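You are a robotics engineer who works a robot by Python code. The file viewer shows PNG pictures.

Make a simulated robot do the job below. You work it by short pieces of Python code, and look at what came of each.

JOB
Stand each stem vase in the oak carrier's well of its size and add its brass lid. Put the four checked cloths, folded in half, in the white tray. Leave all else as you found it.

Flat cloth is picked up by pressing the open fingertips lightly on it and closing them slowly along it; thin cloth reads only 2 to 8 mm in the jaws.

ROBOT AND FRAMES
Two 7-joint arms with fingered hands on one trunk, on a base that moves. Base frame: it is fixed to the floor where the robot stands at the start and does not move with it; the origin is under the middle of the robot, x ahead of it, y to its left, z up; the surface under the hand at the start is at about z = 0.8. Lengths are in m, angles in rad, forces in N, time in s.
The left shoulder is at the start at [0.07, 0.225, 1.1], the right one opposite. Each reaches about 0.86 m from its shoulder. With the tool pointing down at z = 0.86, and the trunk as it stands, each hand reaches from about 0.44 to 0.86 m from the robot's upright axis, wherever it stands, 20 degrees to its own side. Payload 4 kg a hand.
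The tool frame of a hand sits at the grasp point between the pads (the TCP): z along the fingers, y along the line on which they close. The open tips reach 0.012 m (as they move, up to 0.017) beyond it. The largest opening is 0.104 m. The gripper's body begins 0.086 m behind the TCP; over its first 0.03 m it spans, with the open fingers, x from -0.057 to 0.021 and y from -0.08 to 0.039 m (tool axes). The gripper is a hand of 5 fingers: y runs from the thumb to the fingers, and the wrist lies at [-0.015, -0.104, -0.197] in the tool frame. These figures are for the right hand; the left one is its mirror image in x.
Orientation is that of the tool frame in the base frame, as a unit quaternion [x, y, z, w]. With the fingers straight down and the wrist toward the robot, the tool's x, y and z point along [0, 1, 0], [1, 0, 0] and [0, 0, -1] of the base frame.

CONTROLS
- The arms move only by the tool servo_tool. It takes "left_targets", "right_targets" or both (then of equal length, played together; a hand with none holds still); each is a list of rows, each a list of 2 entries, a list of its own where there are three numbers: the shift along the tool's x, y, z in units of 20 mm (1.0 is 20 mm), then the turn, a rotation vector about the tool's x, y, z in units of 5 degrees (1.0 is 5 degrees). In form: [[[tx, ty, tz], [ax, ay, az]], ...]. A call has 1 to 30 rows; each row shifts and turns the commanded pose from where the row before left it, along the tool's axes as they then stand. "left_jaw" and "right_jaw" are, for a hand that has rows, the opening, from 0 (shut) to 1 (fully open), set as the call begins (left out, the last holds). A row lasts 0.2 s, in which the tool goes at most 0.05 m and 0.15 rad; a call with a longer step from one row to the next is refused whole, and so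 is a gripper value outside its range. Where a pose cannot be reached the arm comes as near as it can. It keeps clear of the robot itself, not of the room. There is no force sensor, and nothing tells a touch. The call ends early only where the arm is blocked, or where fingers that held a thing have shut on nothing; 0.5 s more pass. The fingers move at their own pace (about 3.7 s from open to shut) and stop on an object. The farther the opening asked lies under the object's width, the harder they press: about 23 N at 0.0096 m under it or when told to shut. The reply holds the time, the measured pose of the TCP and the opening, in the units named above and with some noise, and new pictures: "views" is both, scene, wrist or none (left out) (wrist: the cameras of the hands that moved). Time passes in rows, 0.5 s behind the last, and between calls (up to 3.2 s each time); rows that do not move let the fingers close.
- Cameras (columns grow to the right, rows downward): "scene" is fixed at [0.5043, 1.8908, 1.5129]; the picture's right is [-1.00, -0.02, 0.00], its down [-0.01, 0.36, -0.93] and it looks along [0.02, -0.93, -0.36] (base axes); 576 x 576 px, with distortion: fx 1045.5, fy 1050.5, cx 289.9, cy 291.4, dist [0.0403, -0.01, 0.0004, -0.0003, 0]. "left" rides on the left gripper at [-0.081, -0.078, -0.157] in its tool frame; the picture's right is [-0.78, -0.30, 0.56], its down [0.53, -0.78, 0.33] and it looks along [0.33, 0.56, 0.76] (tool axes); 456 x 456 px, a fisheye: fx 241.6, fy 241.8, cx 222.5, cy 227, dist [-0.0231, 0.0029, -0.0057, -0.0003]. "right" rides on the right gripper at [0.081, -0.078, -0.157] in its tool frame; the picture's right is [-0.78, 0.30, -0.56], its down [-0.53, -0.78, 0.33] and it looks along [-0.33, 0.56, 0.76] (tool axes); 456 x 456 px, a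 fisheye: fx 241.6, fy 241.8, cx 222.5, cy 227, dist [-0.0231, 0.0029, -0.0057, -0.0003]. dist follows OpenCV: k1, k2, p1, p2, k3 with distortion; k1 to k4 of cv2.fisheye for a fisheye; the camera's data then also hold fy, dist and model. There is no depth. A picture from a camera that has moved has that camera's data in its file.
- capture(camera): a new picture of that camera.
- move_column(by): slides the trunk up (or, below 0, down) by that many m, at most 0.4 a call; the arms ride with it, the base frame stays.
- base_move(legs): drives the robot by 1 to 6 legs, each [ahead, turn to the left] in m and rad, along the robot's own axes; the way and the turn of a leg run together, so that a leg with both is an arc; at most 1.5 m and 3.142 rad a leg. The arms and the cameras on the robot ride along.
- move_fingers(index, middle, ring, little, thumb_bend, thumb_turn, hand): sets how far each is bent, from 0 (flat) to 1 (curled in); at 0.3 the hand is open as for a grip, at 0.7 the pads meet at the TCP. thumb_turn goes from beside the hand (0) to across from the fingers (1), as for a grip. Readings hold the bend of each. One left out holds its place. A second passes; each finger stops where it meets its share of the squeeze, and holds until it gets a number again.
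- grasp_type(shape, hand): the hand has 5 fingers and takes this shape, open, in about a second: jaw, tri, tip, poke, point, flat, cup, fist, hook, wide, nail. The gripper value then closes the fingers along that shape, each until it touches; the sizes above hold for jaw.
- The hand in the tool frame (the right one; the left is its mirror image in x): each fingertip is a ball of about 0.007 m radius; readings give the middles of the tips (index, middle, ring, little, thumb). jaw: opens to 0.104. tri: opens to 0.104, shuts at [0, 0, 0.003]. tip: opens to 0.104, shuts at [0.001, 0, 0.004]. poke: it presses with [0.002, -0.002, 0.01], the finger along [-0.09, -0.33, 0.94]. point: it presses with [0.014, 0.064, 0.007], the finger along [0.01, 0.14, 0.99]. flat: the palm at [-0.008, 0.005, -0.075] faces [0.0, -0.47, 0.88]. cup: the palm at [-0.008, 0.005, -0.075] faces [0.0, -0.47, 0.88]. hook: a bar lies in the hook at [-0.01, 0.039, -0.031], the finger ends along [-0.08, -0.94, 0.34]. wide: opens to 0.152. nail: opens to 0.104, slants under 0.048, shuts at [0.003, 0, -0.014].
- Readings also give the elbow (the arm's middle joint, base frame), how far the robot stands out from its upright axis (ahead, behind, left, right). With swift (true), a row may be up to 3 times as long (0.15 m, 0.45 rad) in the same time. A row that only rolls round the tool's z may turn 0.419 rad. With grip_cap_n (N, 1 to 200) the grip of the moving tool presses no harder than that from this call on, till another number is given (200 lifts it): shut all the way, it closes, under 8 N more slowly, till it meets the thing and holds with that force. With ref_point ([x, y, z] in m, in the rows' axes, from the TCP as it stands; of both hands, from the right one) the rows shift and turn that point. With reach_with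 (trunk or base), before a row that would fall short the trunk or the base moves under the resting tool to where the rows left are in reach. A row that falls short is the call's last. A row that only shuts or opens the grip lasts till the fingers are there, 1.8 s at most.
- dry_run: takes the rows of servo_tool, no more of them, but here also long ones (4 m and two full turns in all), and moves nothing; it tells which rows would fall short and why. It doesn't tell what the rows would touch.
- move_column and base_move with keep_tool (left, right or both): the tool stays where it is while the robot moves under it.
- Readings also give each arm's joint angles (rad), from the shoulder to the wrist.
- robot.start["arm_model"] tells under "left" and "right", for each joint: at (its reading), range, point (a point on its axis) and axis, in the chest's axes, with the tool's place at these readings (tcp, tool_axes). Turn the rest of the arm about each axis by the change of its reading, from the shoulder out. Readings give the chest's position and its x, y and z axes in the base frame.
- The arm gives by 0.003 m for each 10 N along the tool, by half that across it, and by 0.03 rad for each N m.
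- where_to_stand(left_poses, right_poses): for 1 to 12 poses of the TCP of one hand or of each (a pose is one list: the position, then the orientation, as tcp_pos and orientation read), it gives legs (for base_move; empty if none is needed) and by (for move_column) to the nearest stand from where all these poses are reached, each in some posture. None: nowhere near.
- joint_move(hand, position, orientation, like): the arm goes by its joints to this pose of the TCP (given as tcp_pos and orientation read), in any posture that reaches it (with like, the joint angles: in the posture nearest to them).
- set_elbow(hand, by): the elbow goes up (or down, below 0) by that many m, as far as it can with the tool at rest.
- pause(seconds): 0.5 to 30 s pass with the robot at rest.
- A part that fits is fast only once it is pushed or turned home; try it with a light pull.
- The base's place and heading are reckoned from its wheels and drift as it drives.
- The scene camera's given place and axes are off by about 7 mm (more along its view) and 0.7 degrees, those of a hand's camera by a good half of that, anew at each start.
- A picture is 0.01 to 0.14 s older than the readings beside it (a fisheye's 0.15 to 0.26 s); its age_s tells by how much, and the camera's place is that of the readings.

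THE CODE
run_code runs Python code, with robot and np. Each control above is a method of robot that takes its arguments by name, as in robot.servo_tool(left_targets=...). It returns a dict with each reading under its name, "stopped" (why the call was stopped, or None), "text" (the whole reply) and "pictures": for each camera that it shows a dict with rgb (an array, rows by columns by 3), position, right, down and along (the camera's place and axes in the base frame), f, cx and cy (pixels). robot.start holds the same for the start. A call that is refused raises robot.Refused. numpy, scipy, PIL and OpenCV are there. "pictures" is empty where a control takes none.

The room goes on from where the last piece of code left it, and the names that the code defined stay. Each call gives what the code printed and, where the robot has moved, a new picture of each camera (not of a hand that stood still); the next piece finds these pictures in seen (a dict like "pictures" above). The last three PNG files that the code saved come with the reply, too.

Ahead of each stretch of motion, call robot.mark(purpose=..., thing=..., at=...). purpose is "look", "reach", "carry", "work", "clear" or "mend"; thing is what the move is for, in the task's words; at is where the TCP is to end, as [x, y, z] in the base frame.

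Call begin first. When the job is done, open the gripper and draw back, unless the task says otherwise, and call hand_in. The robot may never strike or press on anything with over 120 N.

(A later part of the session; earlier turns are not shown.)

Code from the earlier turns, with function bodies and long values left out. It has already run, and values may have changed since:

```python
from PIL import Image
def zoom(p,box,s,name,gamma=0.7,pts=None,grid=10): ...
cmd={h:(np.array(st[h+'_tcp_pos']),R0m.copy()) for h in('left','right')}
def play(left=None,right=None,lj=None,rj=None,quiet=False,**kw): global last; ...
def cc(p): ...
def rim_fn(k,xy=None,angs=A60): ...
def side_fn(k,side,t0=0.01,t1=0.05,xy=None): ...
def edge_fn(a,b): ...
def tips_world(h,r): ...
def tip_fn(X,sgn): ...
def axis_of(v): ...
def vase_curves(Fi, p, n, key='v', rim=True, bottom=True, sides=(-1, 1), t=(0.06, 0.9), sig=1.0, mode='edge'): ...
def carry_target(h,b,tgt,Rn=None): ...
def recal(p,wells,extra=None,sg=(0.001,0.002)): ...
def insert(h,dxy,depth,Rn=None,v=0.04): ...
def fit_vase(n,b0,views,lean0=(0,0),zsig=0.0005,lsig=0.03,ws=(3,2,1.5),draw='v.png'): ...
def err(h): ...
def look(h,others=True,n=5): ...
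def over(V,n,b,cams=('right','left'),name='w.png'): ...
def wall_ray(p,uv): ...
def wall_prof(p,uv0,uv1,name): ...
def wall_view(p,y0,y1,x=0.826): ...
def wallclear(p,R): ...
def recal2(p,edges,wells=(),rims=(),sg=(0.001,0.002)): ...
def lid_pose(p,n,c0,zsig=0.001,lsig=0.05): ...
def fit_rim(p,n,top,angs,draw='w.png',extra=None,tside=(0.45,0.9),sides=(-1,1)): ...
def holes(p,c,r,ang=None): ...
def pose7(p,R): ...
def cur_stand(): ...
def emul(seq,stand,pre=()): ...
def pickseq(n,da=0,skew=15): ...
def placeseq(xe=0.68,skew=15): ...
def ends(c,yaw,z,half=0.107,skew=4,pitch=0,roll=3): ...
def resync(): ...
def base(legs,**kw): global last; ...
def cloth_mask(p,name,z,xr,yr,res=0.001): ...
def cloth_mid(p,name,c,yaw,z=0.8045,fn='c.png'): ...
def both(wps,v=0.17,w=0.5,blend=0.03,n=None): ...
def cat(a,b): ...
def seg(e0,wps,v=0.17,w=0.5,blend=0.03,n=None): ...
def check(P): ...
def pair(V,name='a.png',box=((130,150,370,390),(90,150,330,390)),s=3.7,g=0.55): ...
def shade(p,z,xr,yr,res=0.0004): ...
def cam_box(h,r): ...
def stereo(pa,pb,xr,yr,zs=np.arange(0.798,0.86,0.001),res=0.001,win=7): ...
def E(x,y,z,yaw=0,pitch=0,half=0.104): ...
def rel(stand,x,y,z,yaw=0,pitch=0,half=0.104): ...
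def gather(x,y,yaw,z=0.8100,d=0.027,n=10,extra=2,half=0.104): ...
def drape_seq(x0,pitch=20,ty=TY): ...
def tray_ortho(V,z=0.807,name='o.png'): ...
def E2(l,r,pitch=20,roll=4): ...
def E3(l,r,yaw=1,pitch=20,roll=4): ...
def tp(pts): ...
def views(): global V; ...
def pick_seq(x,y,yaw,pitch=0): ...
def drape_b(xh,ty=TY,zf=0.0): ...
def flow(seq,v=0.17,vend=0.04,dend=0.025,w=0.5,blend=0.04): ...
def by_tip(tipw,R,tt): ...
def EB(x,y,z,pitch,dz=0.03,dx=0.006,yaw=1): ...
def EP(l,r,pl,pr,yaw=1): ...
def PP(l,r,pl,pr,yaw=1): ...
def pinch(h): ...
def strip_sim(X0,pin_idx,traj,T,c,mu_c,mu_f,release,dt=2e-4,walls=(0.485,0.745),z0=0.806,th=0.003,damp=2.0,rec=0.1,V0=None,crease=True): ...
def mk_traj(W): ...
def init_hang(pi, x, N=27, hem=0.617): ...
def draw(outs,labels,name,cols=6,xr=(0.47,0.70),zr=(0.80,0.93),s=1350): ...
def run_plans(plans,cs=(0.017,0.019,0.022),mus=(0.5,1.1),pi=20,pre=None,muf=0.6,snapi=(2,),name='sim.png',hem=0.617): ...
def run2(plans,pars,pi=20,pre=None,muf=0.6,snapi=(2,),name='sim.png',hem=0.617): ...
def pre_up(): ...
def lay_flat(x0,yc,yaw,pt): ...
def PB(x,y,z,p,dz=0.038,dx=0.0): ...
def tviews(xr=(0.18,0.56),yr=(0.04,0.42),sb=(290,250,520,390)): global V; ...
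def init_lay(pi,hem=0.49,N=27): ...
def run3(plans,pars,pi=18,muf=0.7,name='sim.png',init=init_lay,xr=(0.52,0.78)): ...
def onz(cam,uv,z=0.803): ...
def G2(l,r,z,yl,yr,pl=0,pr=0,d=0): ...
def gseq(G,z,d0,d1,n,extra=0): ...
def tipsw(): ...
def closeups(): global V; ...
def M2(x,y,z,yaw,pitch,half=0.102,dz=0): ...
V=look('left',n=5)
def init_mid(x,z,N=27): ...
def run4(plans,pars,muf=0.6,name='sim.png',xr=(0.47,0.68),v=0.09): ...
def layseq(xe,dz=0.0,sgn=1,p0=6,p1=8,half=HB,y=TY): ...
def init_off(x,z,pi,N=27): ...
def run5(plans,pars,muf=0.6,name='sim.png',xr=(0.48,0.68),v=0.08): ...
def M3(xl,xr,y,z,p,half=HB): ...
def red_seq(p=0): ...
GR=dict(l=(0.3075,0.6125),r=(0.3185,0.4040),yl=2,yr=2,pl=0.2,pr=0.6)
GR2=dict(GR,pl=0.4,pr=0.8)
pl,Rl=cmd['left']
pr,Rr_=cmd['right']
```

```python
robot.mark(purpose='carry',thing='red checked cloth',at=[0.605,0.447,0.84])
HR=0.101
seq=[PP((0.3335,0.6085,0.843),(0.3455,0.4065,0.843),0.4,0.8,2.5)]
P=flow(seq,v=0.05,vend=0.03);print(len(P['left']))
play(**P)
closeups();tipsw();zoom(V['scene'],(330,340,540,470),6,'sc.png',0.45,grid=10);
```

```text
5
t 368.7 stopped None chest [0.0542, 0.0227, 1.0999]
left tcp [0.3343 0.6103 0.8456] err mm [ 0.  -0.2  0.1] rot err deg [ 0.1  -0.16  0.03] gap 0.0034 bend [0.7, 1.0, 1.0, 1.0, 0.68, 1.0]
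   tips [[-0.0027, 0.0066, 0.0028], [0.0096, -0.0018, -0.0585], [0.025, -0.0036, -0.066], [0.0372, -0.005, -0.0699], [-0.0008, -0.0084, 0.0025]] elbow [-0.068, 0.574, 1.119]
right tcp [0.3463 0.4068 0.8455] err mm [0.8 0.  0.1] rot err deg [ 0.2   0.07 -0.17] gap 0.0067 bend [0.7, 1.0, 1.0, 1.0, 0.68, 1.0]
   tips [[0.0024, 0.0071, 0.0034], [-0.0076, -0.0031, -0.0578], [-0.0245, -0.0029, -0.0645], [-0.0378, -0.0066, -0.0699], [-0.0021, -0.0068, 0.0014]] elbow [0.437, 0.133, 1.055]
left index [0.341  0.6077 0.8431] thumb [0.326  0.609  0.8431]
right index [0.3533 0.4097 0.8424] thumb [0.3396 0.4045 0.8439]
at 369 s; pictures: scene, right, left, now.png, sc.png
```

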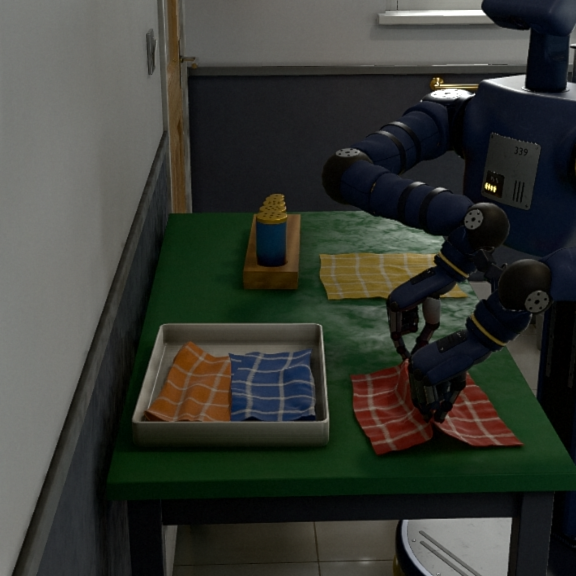

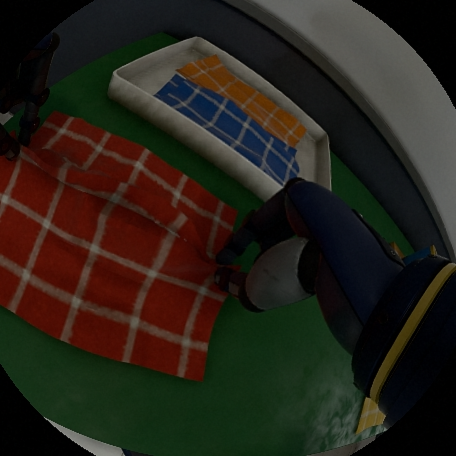

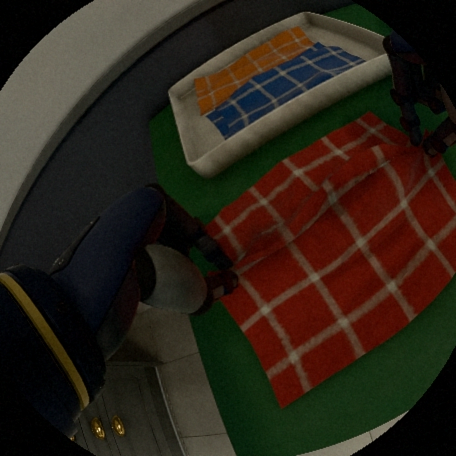

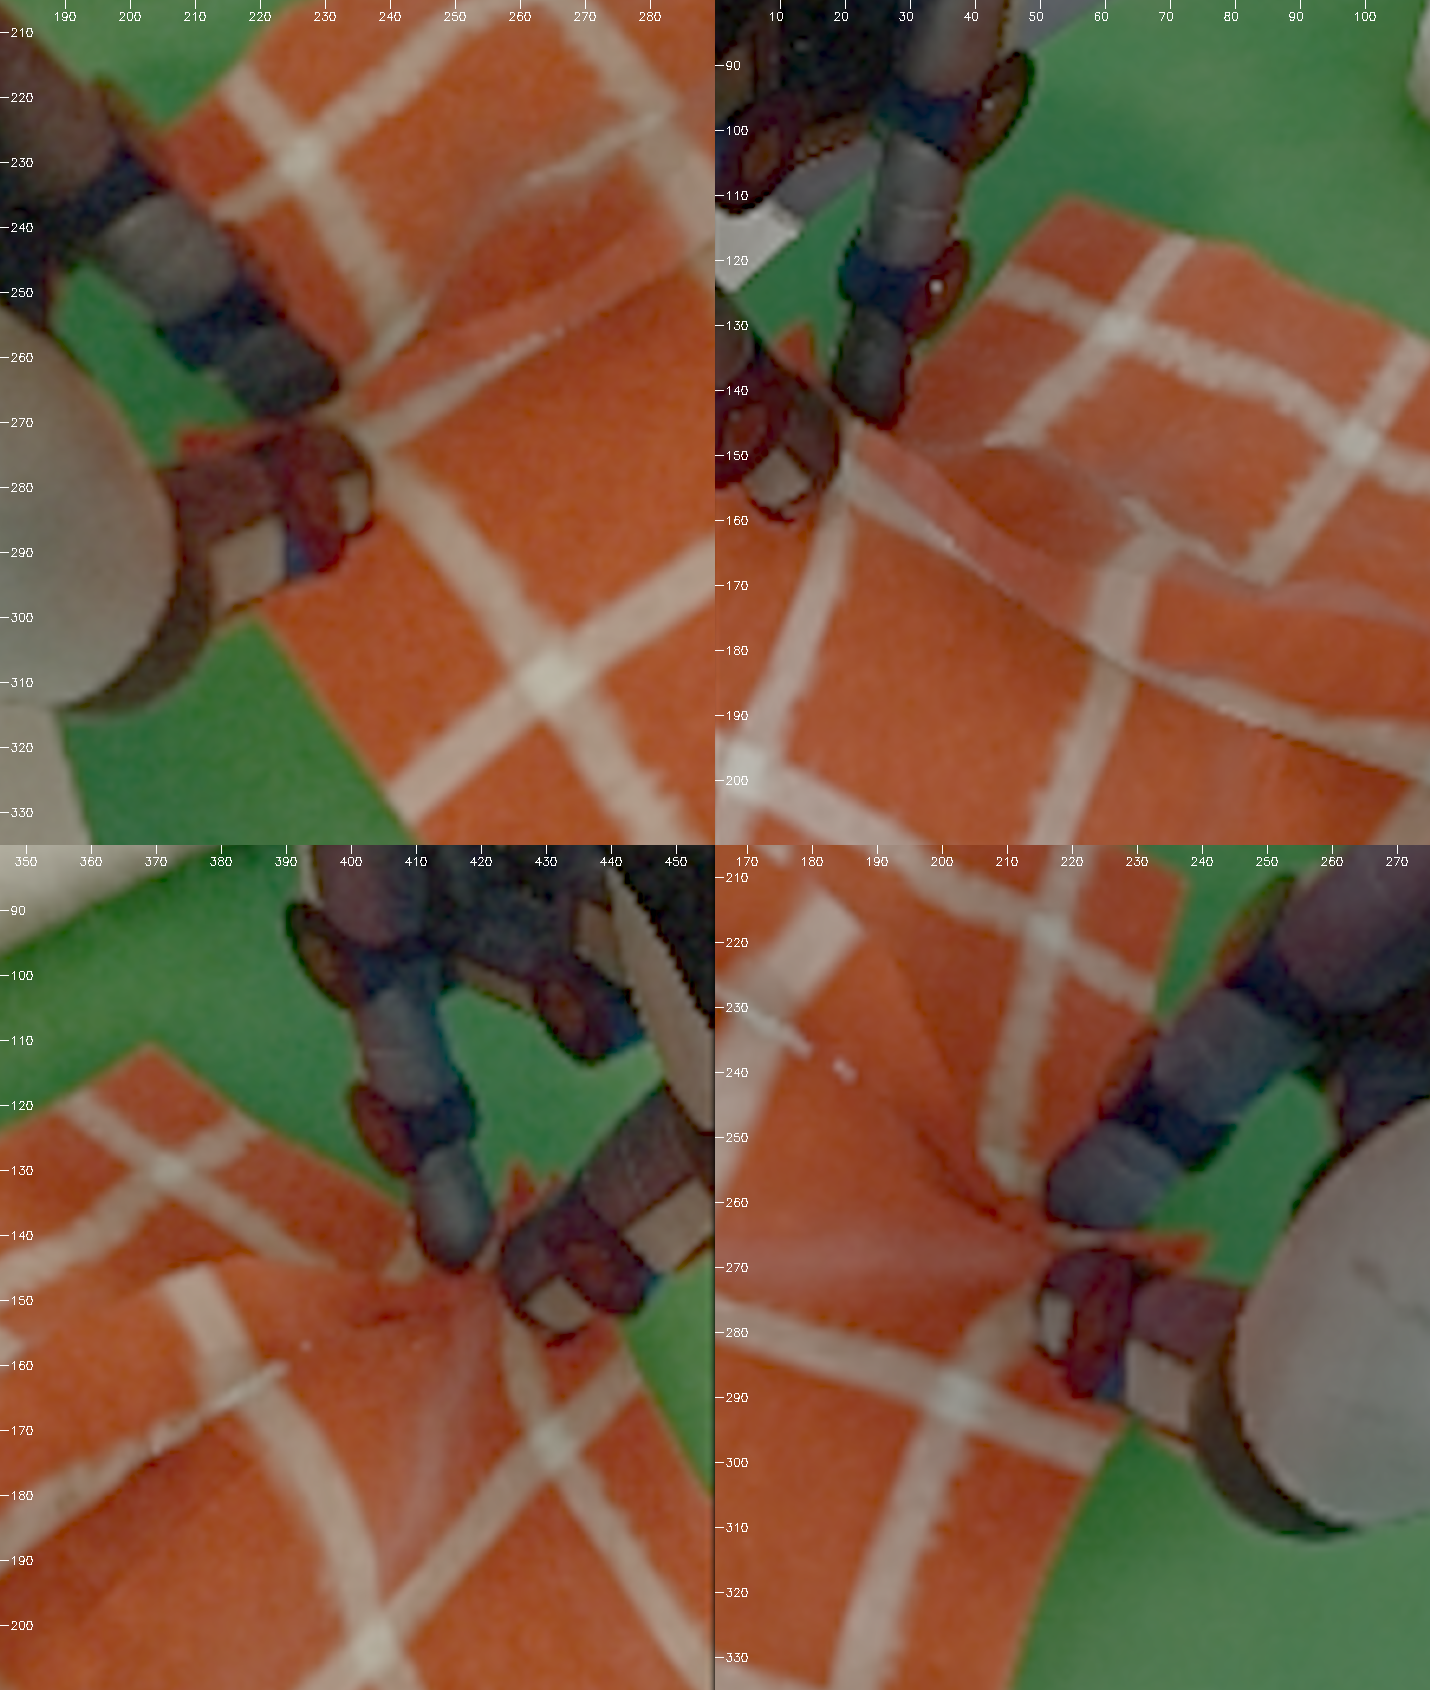

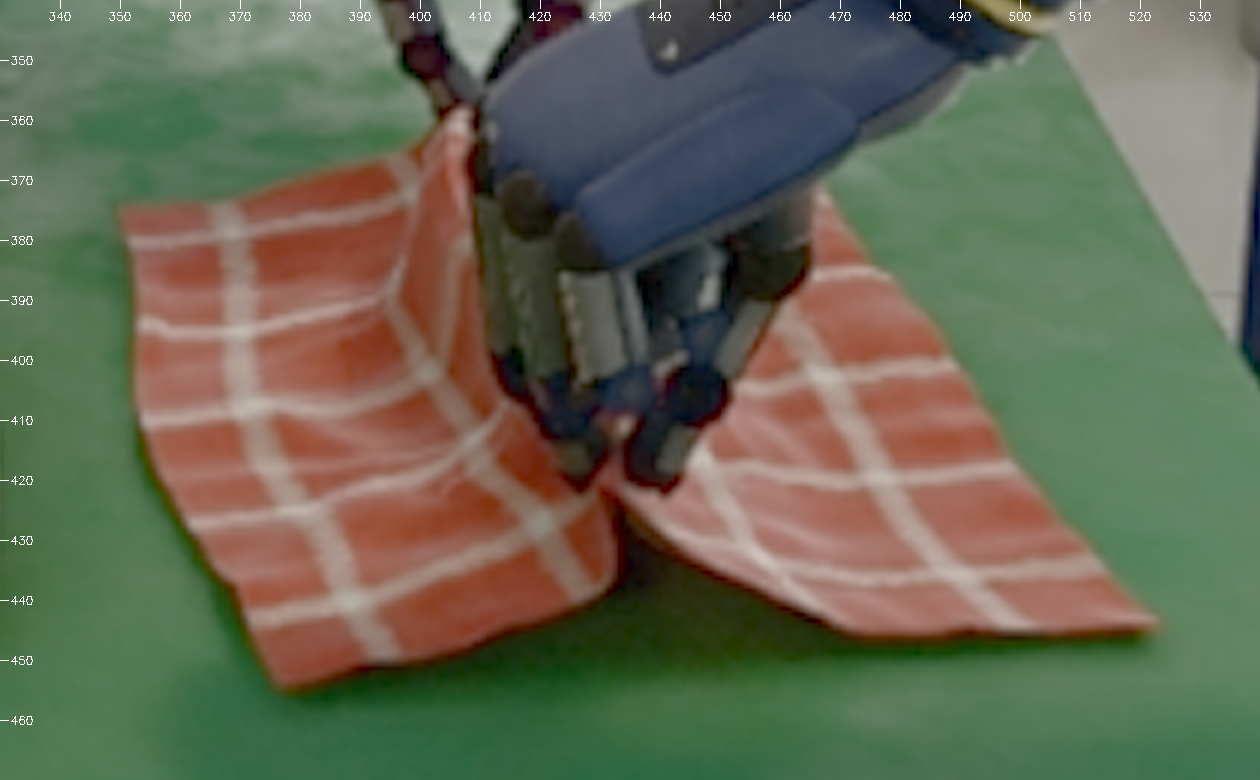

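```python
HR=0.1005
def MR(x,y,z,p,yaw=1): return M2(x,y,z,yaw,p,HR)
lift=[MR(0.345,0.507,0.90,1,3),MR(0.375,0.50,0.965,4,2.5),MR(0.47,0.48,1.0,10,1.5),MR(0.62,0.452,1.005,22)]
for x,p in((0.72,32),(0.73,36),(0.74,40),(0.745,45)):
    print(x,p,emul(lift+[MR(x,0.449,0.995,p),MR(x,0.449,0.97,p),MR(x-0.04,0.449,0.945,p-6),MR(0.605,0.449,0.84,10)],cur_stand())[:140])
```

```text
0.72 32 OK
0.73 36 OK
0.74 40 OK
0.745 45 OK
at 369 s; pictures: scene
```

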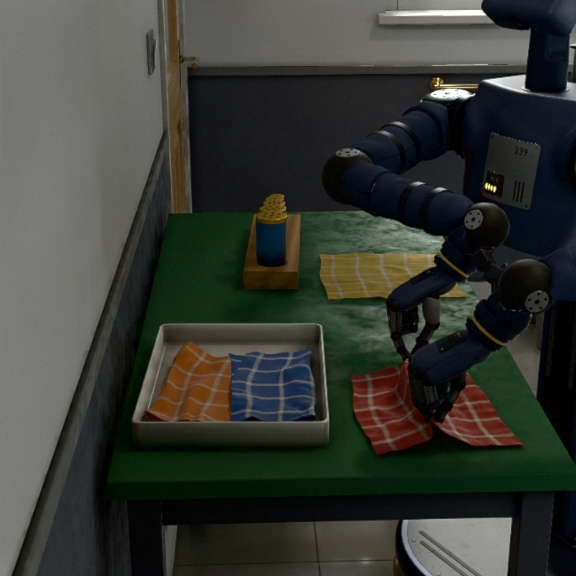

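```python
P=flow(lift+[MR(0.728,0.452,1.005,35)],v=0.15,vend=0.04,blend=0.05);print(len(P['left']))
if check(P): play(**P)
V=look('left',n=6)
pair(V,'now.png',((170,100,456,420),(0,100,286,420)),3.2,0.45);zoom(V['scene'],(110,260,270,440),6,'sc.png',0.5,grid=10);print(pinch('left'),pinch('right'))
```

```text
19
t 373.1 stopped None chest [0.0541, 0.0227, 1.0997]
left tcp [0.7251 0.554  1.008 ] err mm [-0.4 -0.4  0.4] rot err deg [-0.1  -0.22  0.15] gap 0.0031 bend [0.71, 1.0, 1.0, 1.0, 0.68, 1.0]
   tips [[-0.0018, 0.0046, 0.003], [0.0096, -0.0018, -0.0585], [0.025, -0.0036, -0.066], [0.0372, -0.005, -0.0699], [-0.0008, -0.0084, 0.0025]] elbow [0.238, 0.465, 1.093]
right tcp [0.7286 0.3506 1.0078] err mm [ 0.3 -0.6  0.9] rot err deg [ 0.21 -0.04 -0.07] gap 0.0067 bend [0.7, 1.0, 1.0, 1.0, 0.68, 1.0]
   tips [[0.0024, 0.0071, 0.0034], [-0.0076, -0.0031, -0.0578], [-0.0245, -0.0029, -0.0645], [-0.0378, -0.0066, -0.0699], [-0.0021, -0.0068, 0.0014]] elbow [0.528, 0.014, 1.17]
[0.7251 0.5525 1.0047] [0.7301 0.3509 1.0059]
at 375 s; pictures: scene, right, left, now.png, sc.png
```

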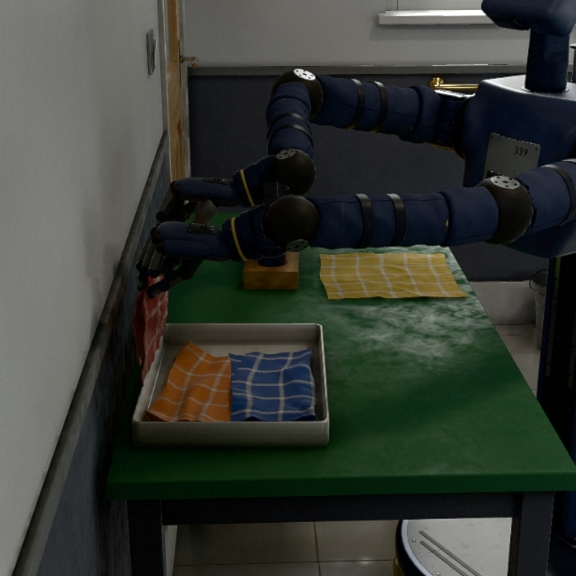

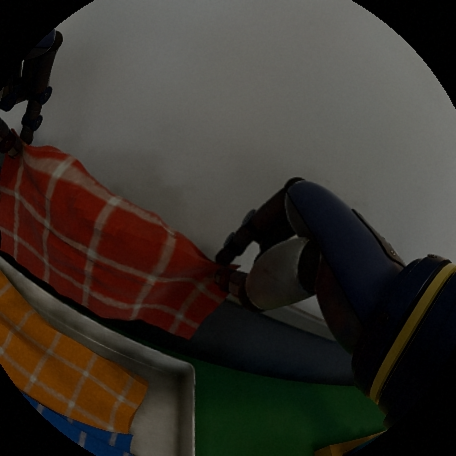

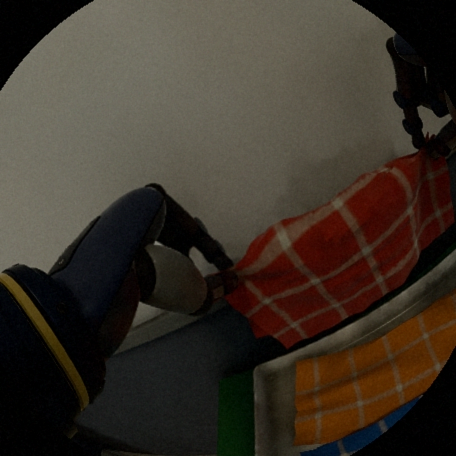

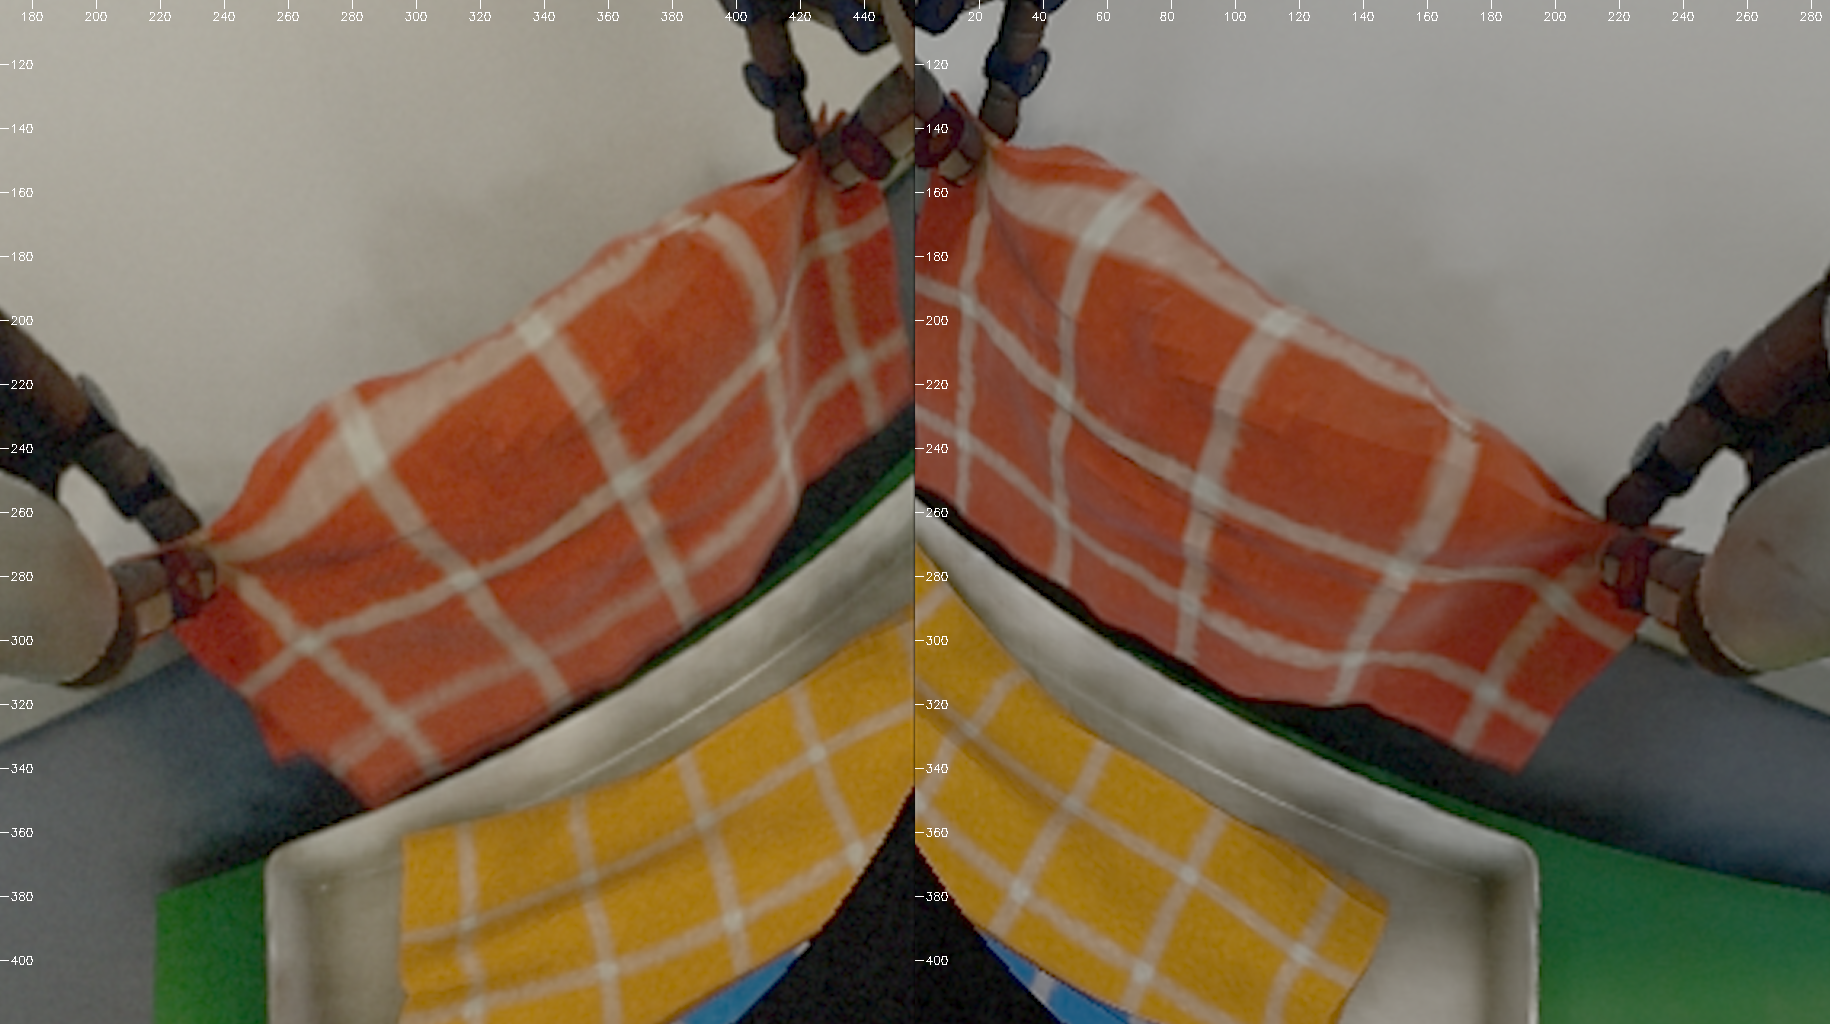

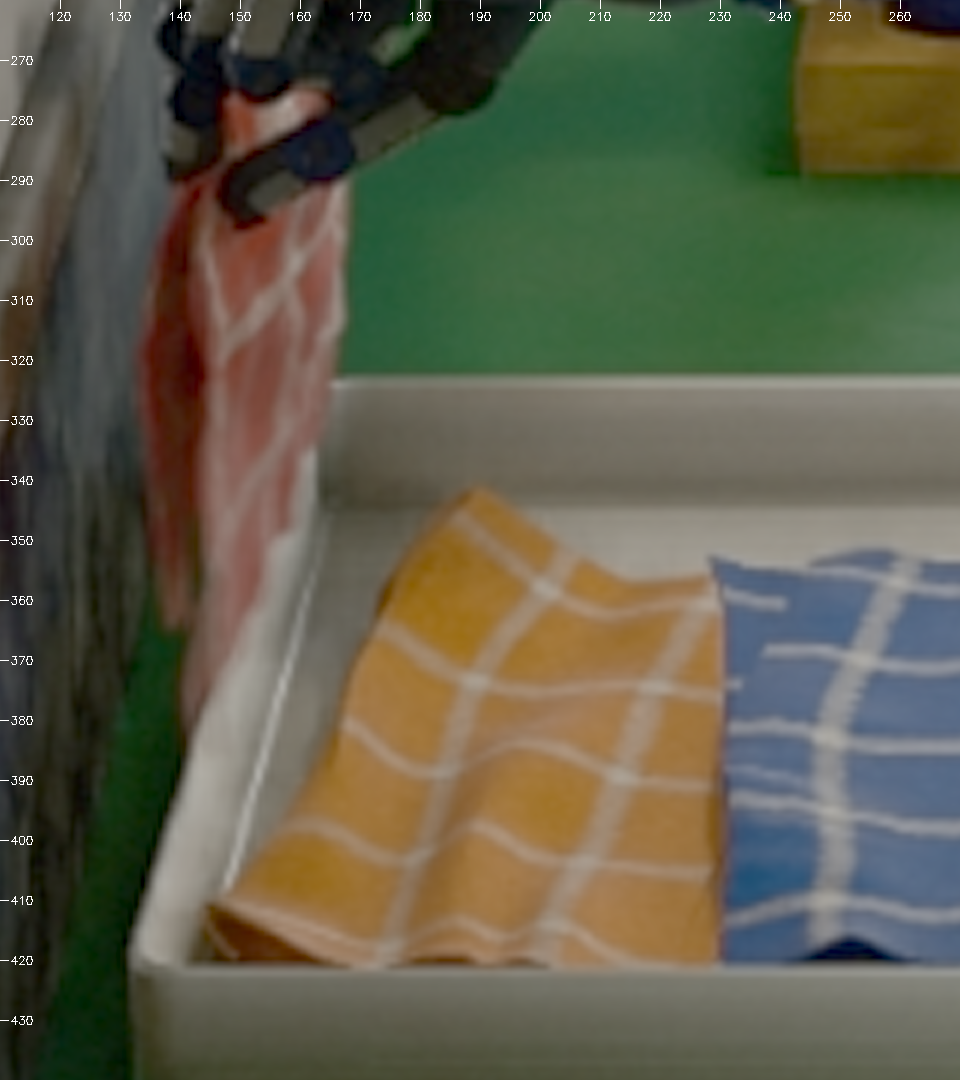

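```python
V=look('left',n=6)
pair(V,'now.png',((220,180,456,420),(0,200,236,440)),4,0.42);zoom(V['scene'],(110,260,270,440),6,'sc.png',0.5,grid=10)
tp({'e1':((306,342),(14,262)),'e2':((346,323),(46,283)),'e3':((387,295),(85,305)),'e4':((418,258),(133,320)),'e5':((444,234),(172,333)),'or1':((316,358),(0,275)),'or2':((351,349),(32,312)),'or3':((384,335),(60,331)),'or4':((419,313),(96,355))})
cs=cc(V['scene']);cl=cc(V['left']);cr=cc(V['right'])
```

```text
e1 [0.739  0.5417 0.8587] [array([-0.2, -0.5]), array([-0.3,  0.4])]
e2 [0.7339 0.4891 0.8686] [array([-0.7, -2. ]), array([-1.1,  1.8])]
e3 [0.7272 0.4366 0.8839] [array([-0.7, -1.7]), array([-0.9,  1.5])]
e4 [0.7416 0.3832 0.8863] [array([-0.2, -0.3]), array([-0.2,  0.3])]
e5 [0.7436 0.3378 0.8907] [array([-0.7, -1.4]), array([-0.7,  1.4])]
or1 [0.6937 0.5278 0.8873] [array([-0. , -0.1]), array([-0. ,  0.1])]
or2 [0.7232 0.4971 0.8183] [array([0.5, 1. ]), array([ 0.5, -1. ])]
or3 [0.7173 0.4534 0.8243] [array([-0.2, -0.5]), array([-0.2,  0.5])]
or4 [0.7144 0.4025 0.8246] [array([0.3, 0.6]), array([ 0.2, -0.6])]
at 375 s; pictures: now.png, sc.png
```

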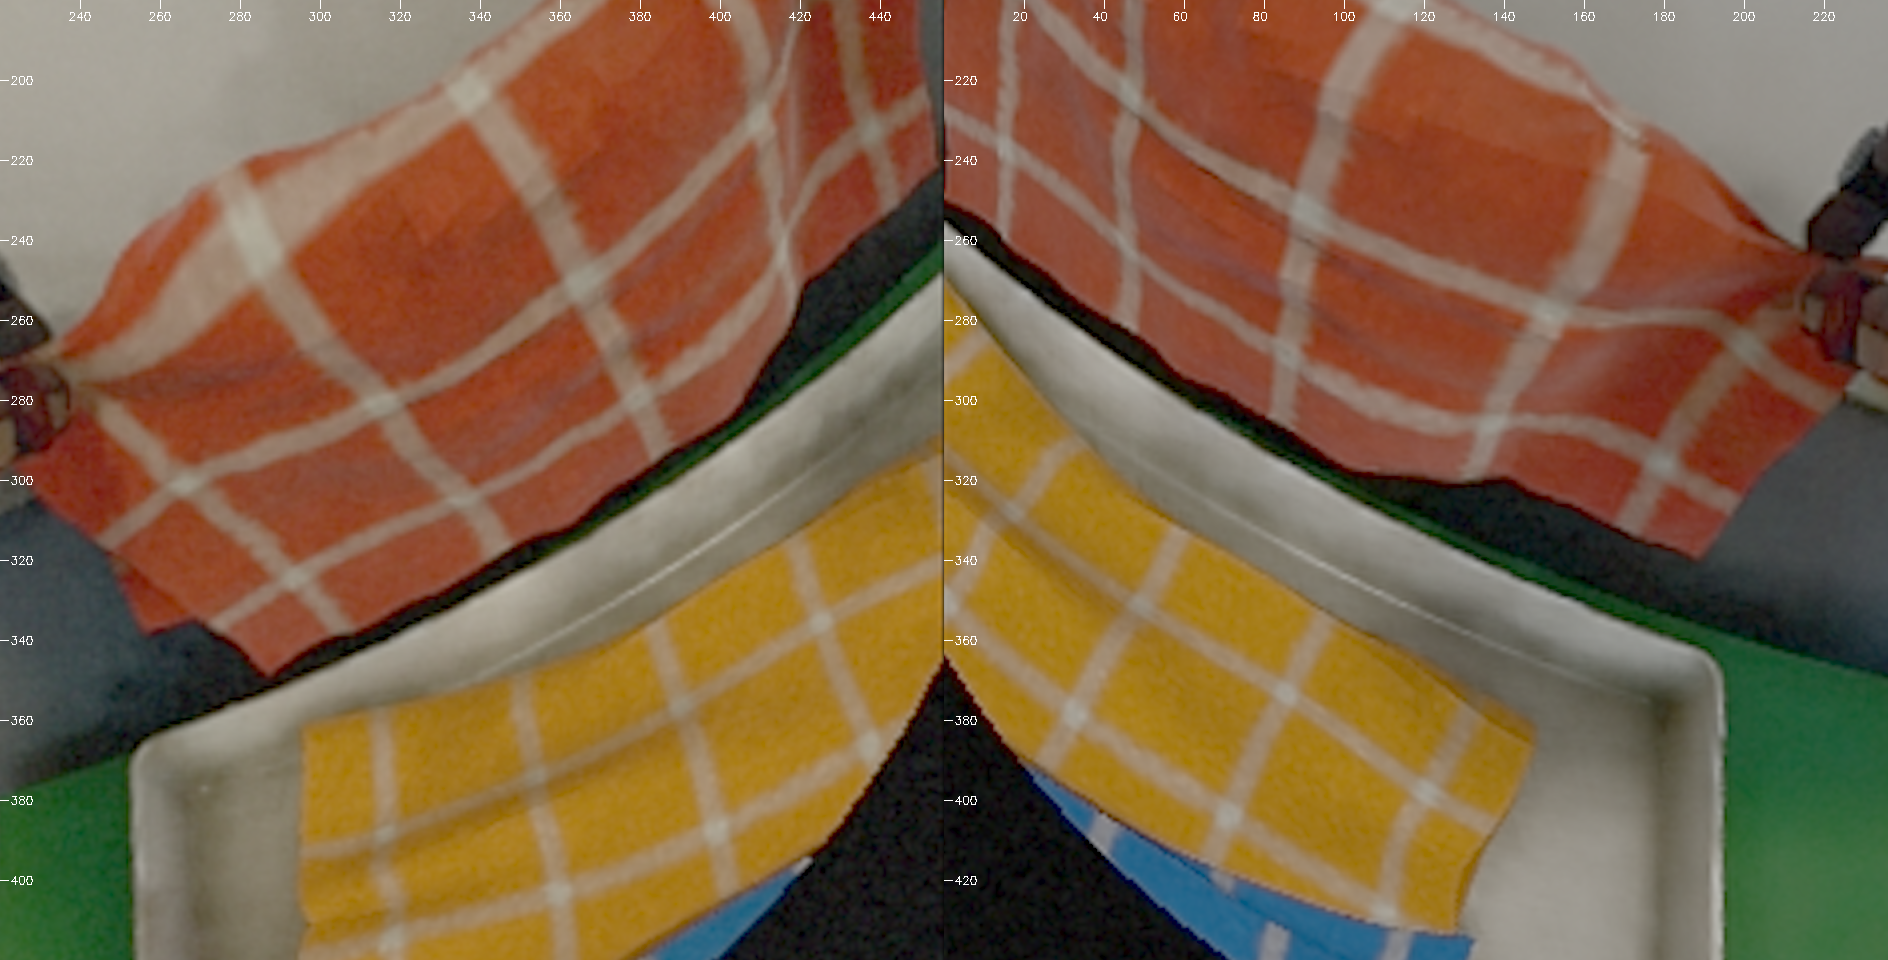

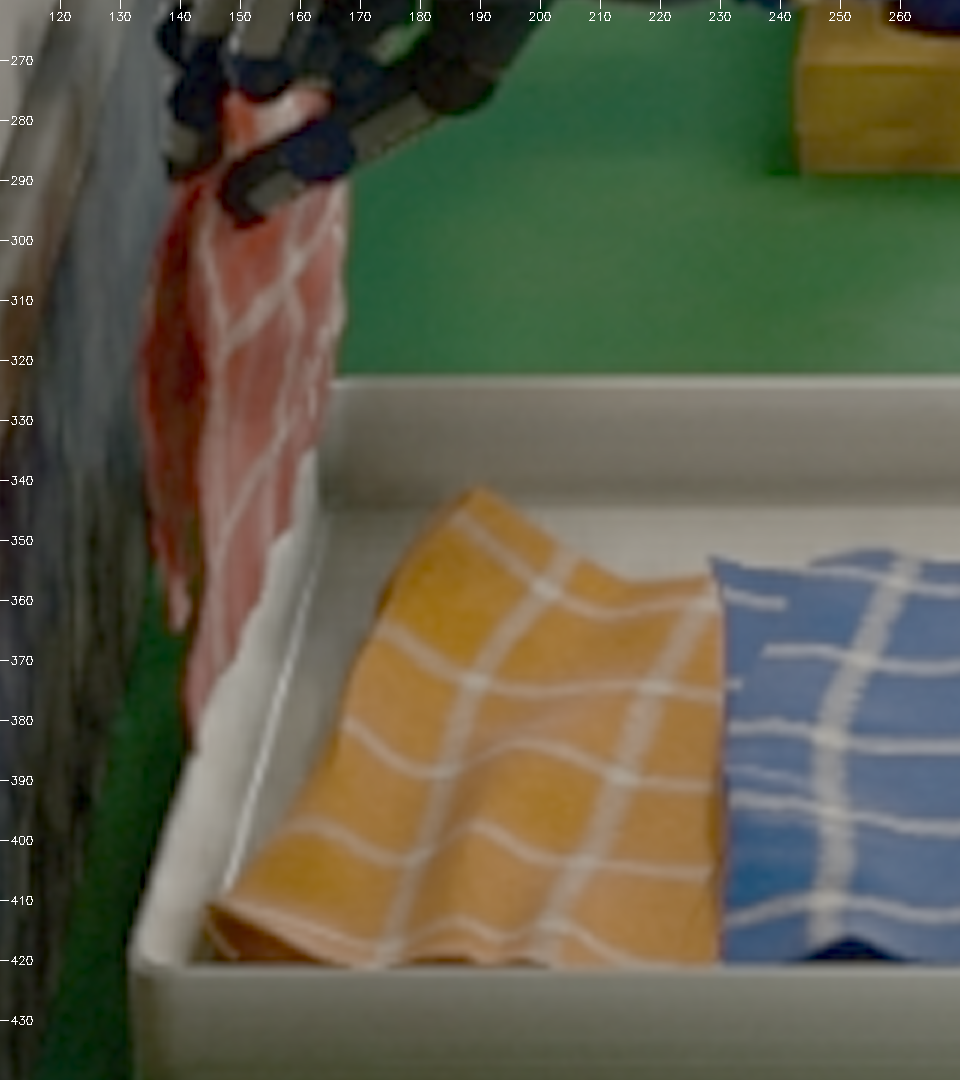

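```python
views();tipsw();print(cur_stand())
Image.fromarray(np.hstack([np.clip(V[k]['rgb'],0,255).astype(np.uint8) for k in('left','right')])).resize((1824,912),Image.BICUBIC).save('raw.png')
import os;print([f for f in os.listdir('.') if f.endswith('png')])
```

```text
left index [0.7306 0.5521 1.0083] thumb [0.7197 0.5529 1.0012]
right index [0.7362 0.3534 1.0092] thumb [0.724  0.3485 1.0026]
[ 0.0541  0.0227 33.6138  1.0997]
['s3.png', 'r.png', 't.png', 'a.png', 'raw.png', 'now.png', 'c.png', 's.png', 'sc.png', 'w.png', 'now2.png', 's2.png', 's1.png', 'v.png', 'd.png', 'l.png', 'v5.png', 'o2.png', 'r2.png', 'sim.png', 'o.png', 'b.png']
at 375 s; pictures: sc.png, o.png, raw.png
```

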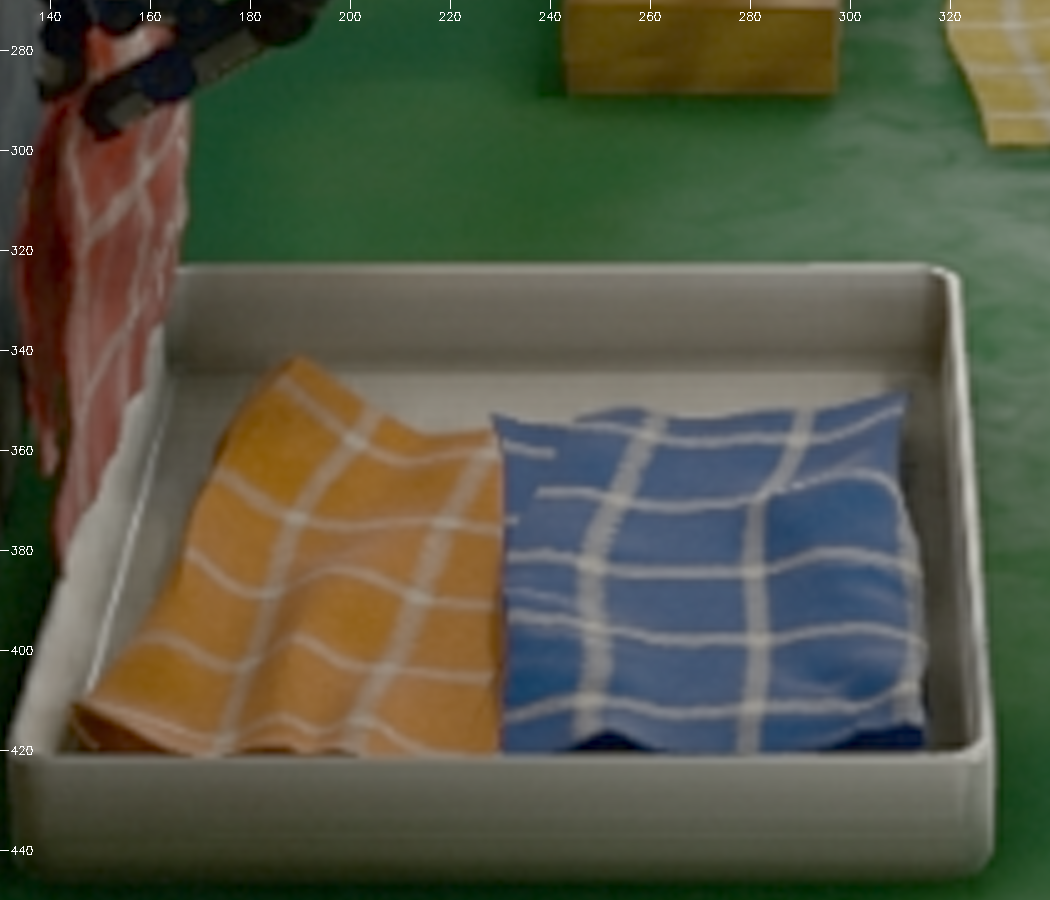

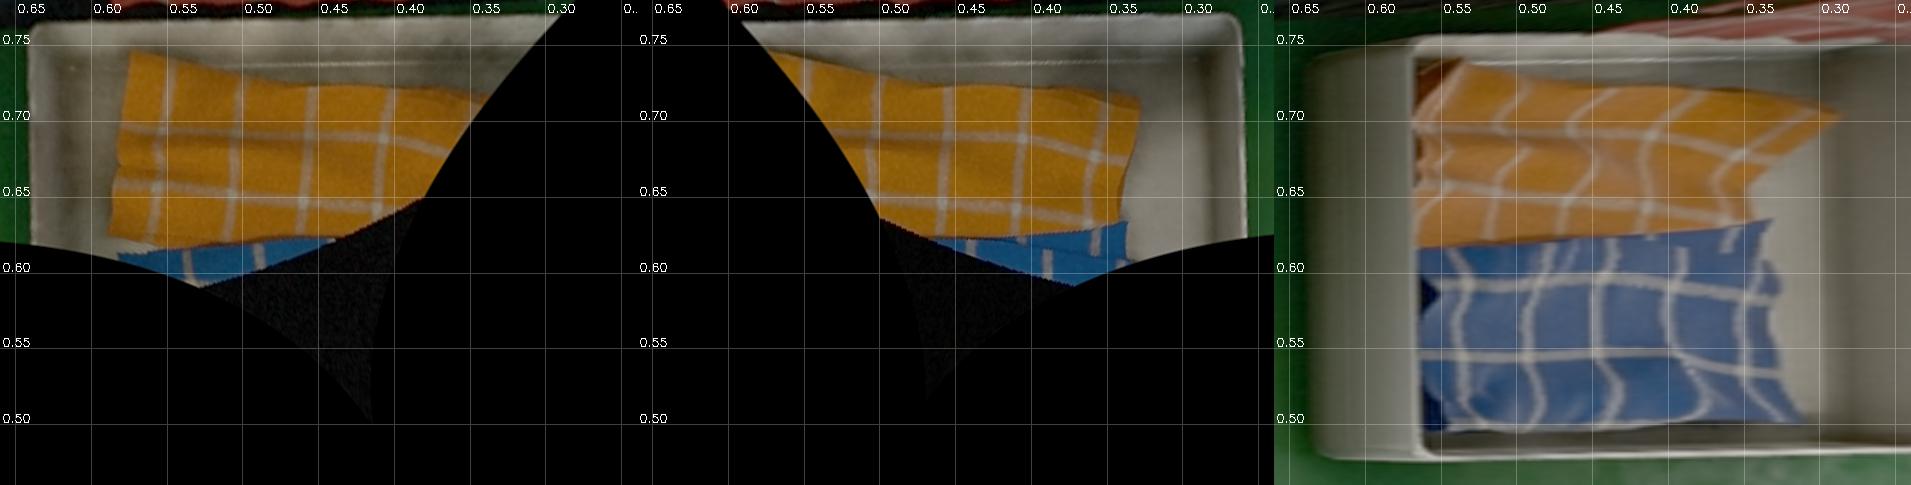

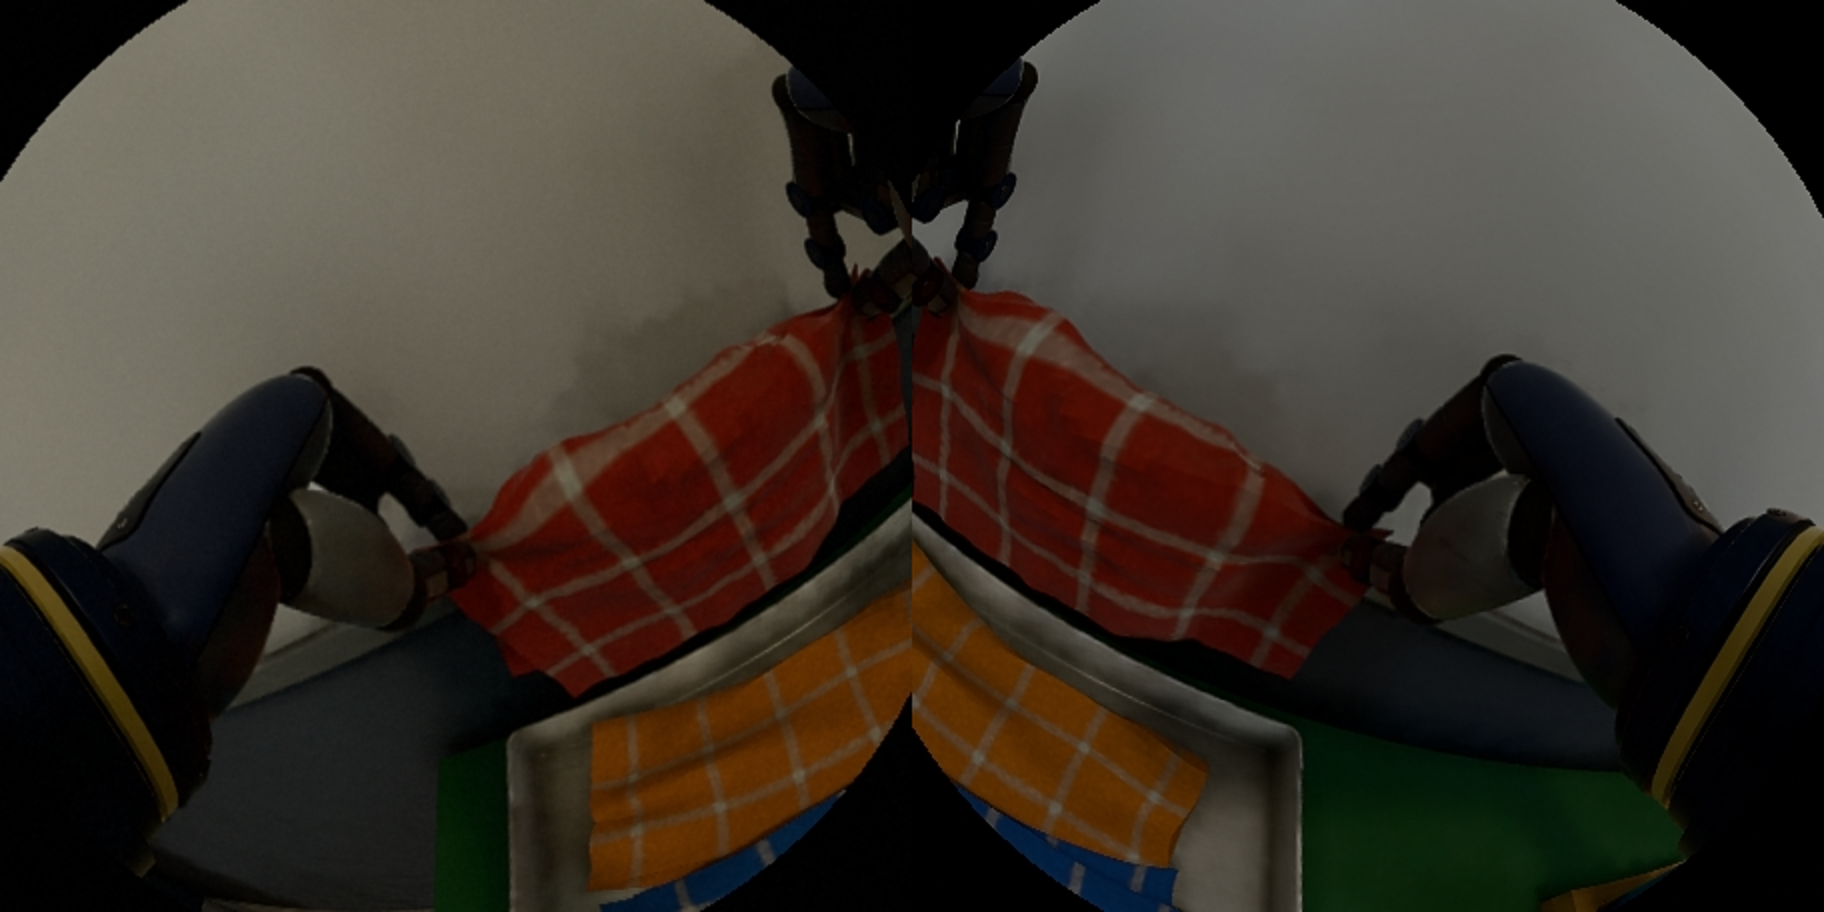

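```python
wp=[(0.718,0.990,34),(0.711,0.973,33),(0.700,0.959,31),(0.672,0.945,27),(0.655,0.927,24),(0.640,0.906,21)]
seq=[MR(x,0.452,z,p) for x,z,p in wp]
P=flow(seq,v=0.08,vend=0.04,blend=0.012)
print(len(P['left']))
if check(P):
    robot.mark(purpose='carry',thing='red checked cloth',at=[0.61,0.452,0.84])
    play(**P);views();tipsw()
```

```text
10
t 377.6 stopped None chest [0.0545, 0.0224, 1.0992]
left tcp [0.6388 0.5538 0.9096] err mm [-0.2 -0.2  0.4] rot err deg [0.17 0.01 0.1 ] gap 0.0029 bend [0.71, 1.0, 1.0, 1.0, 0.68, 1.0]
   tips [[-0.0018, 0.0046, 0.003], [0.0096, -0.0018, -0.0585], [0.025, -0.0036, -0.066], [0.0372, -0.005, -0.0699], [-0.0008, -0.0084, 0.0025]] elbow [0.167, 0.527, 1.094]
right tcp [0.6411 0.3502 0.9092] err mm [ 0.3 -1.   1. ] rot err deg [-0.19 -0.07 -0.21] gap 0.0067 bend [0.7, 1.0, 1.0, 1.0, 0.68, 1.0]
   tips [[0.0024, 0.0071, 0.0034], [-0.0076, -0.0031, -0.0578], [-0.0245, -0.0029, -0.0645], [-0.0378, -0.0066, -0.0699], [-0.0021, -0.0068, 0.0014]] elbow [0.53, 0.024, 1.133]
left index [0.6442 0.5519 0.9086] thumb [0.6319 0.5527 0.9043]
right index [0.6488 0.3529 0.9087] thumb [0.6353 0.3481 0.9053]
at 378 s; pictures: scene, right, left, now.png, sc.png, o.png
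```

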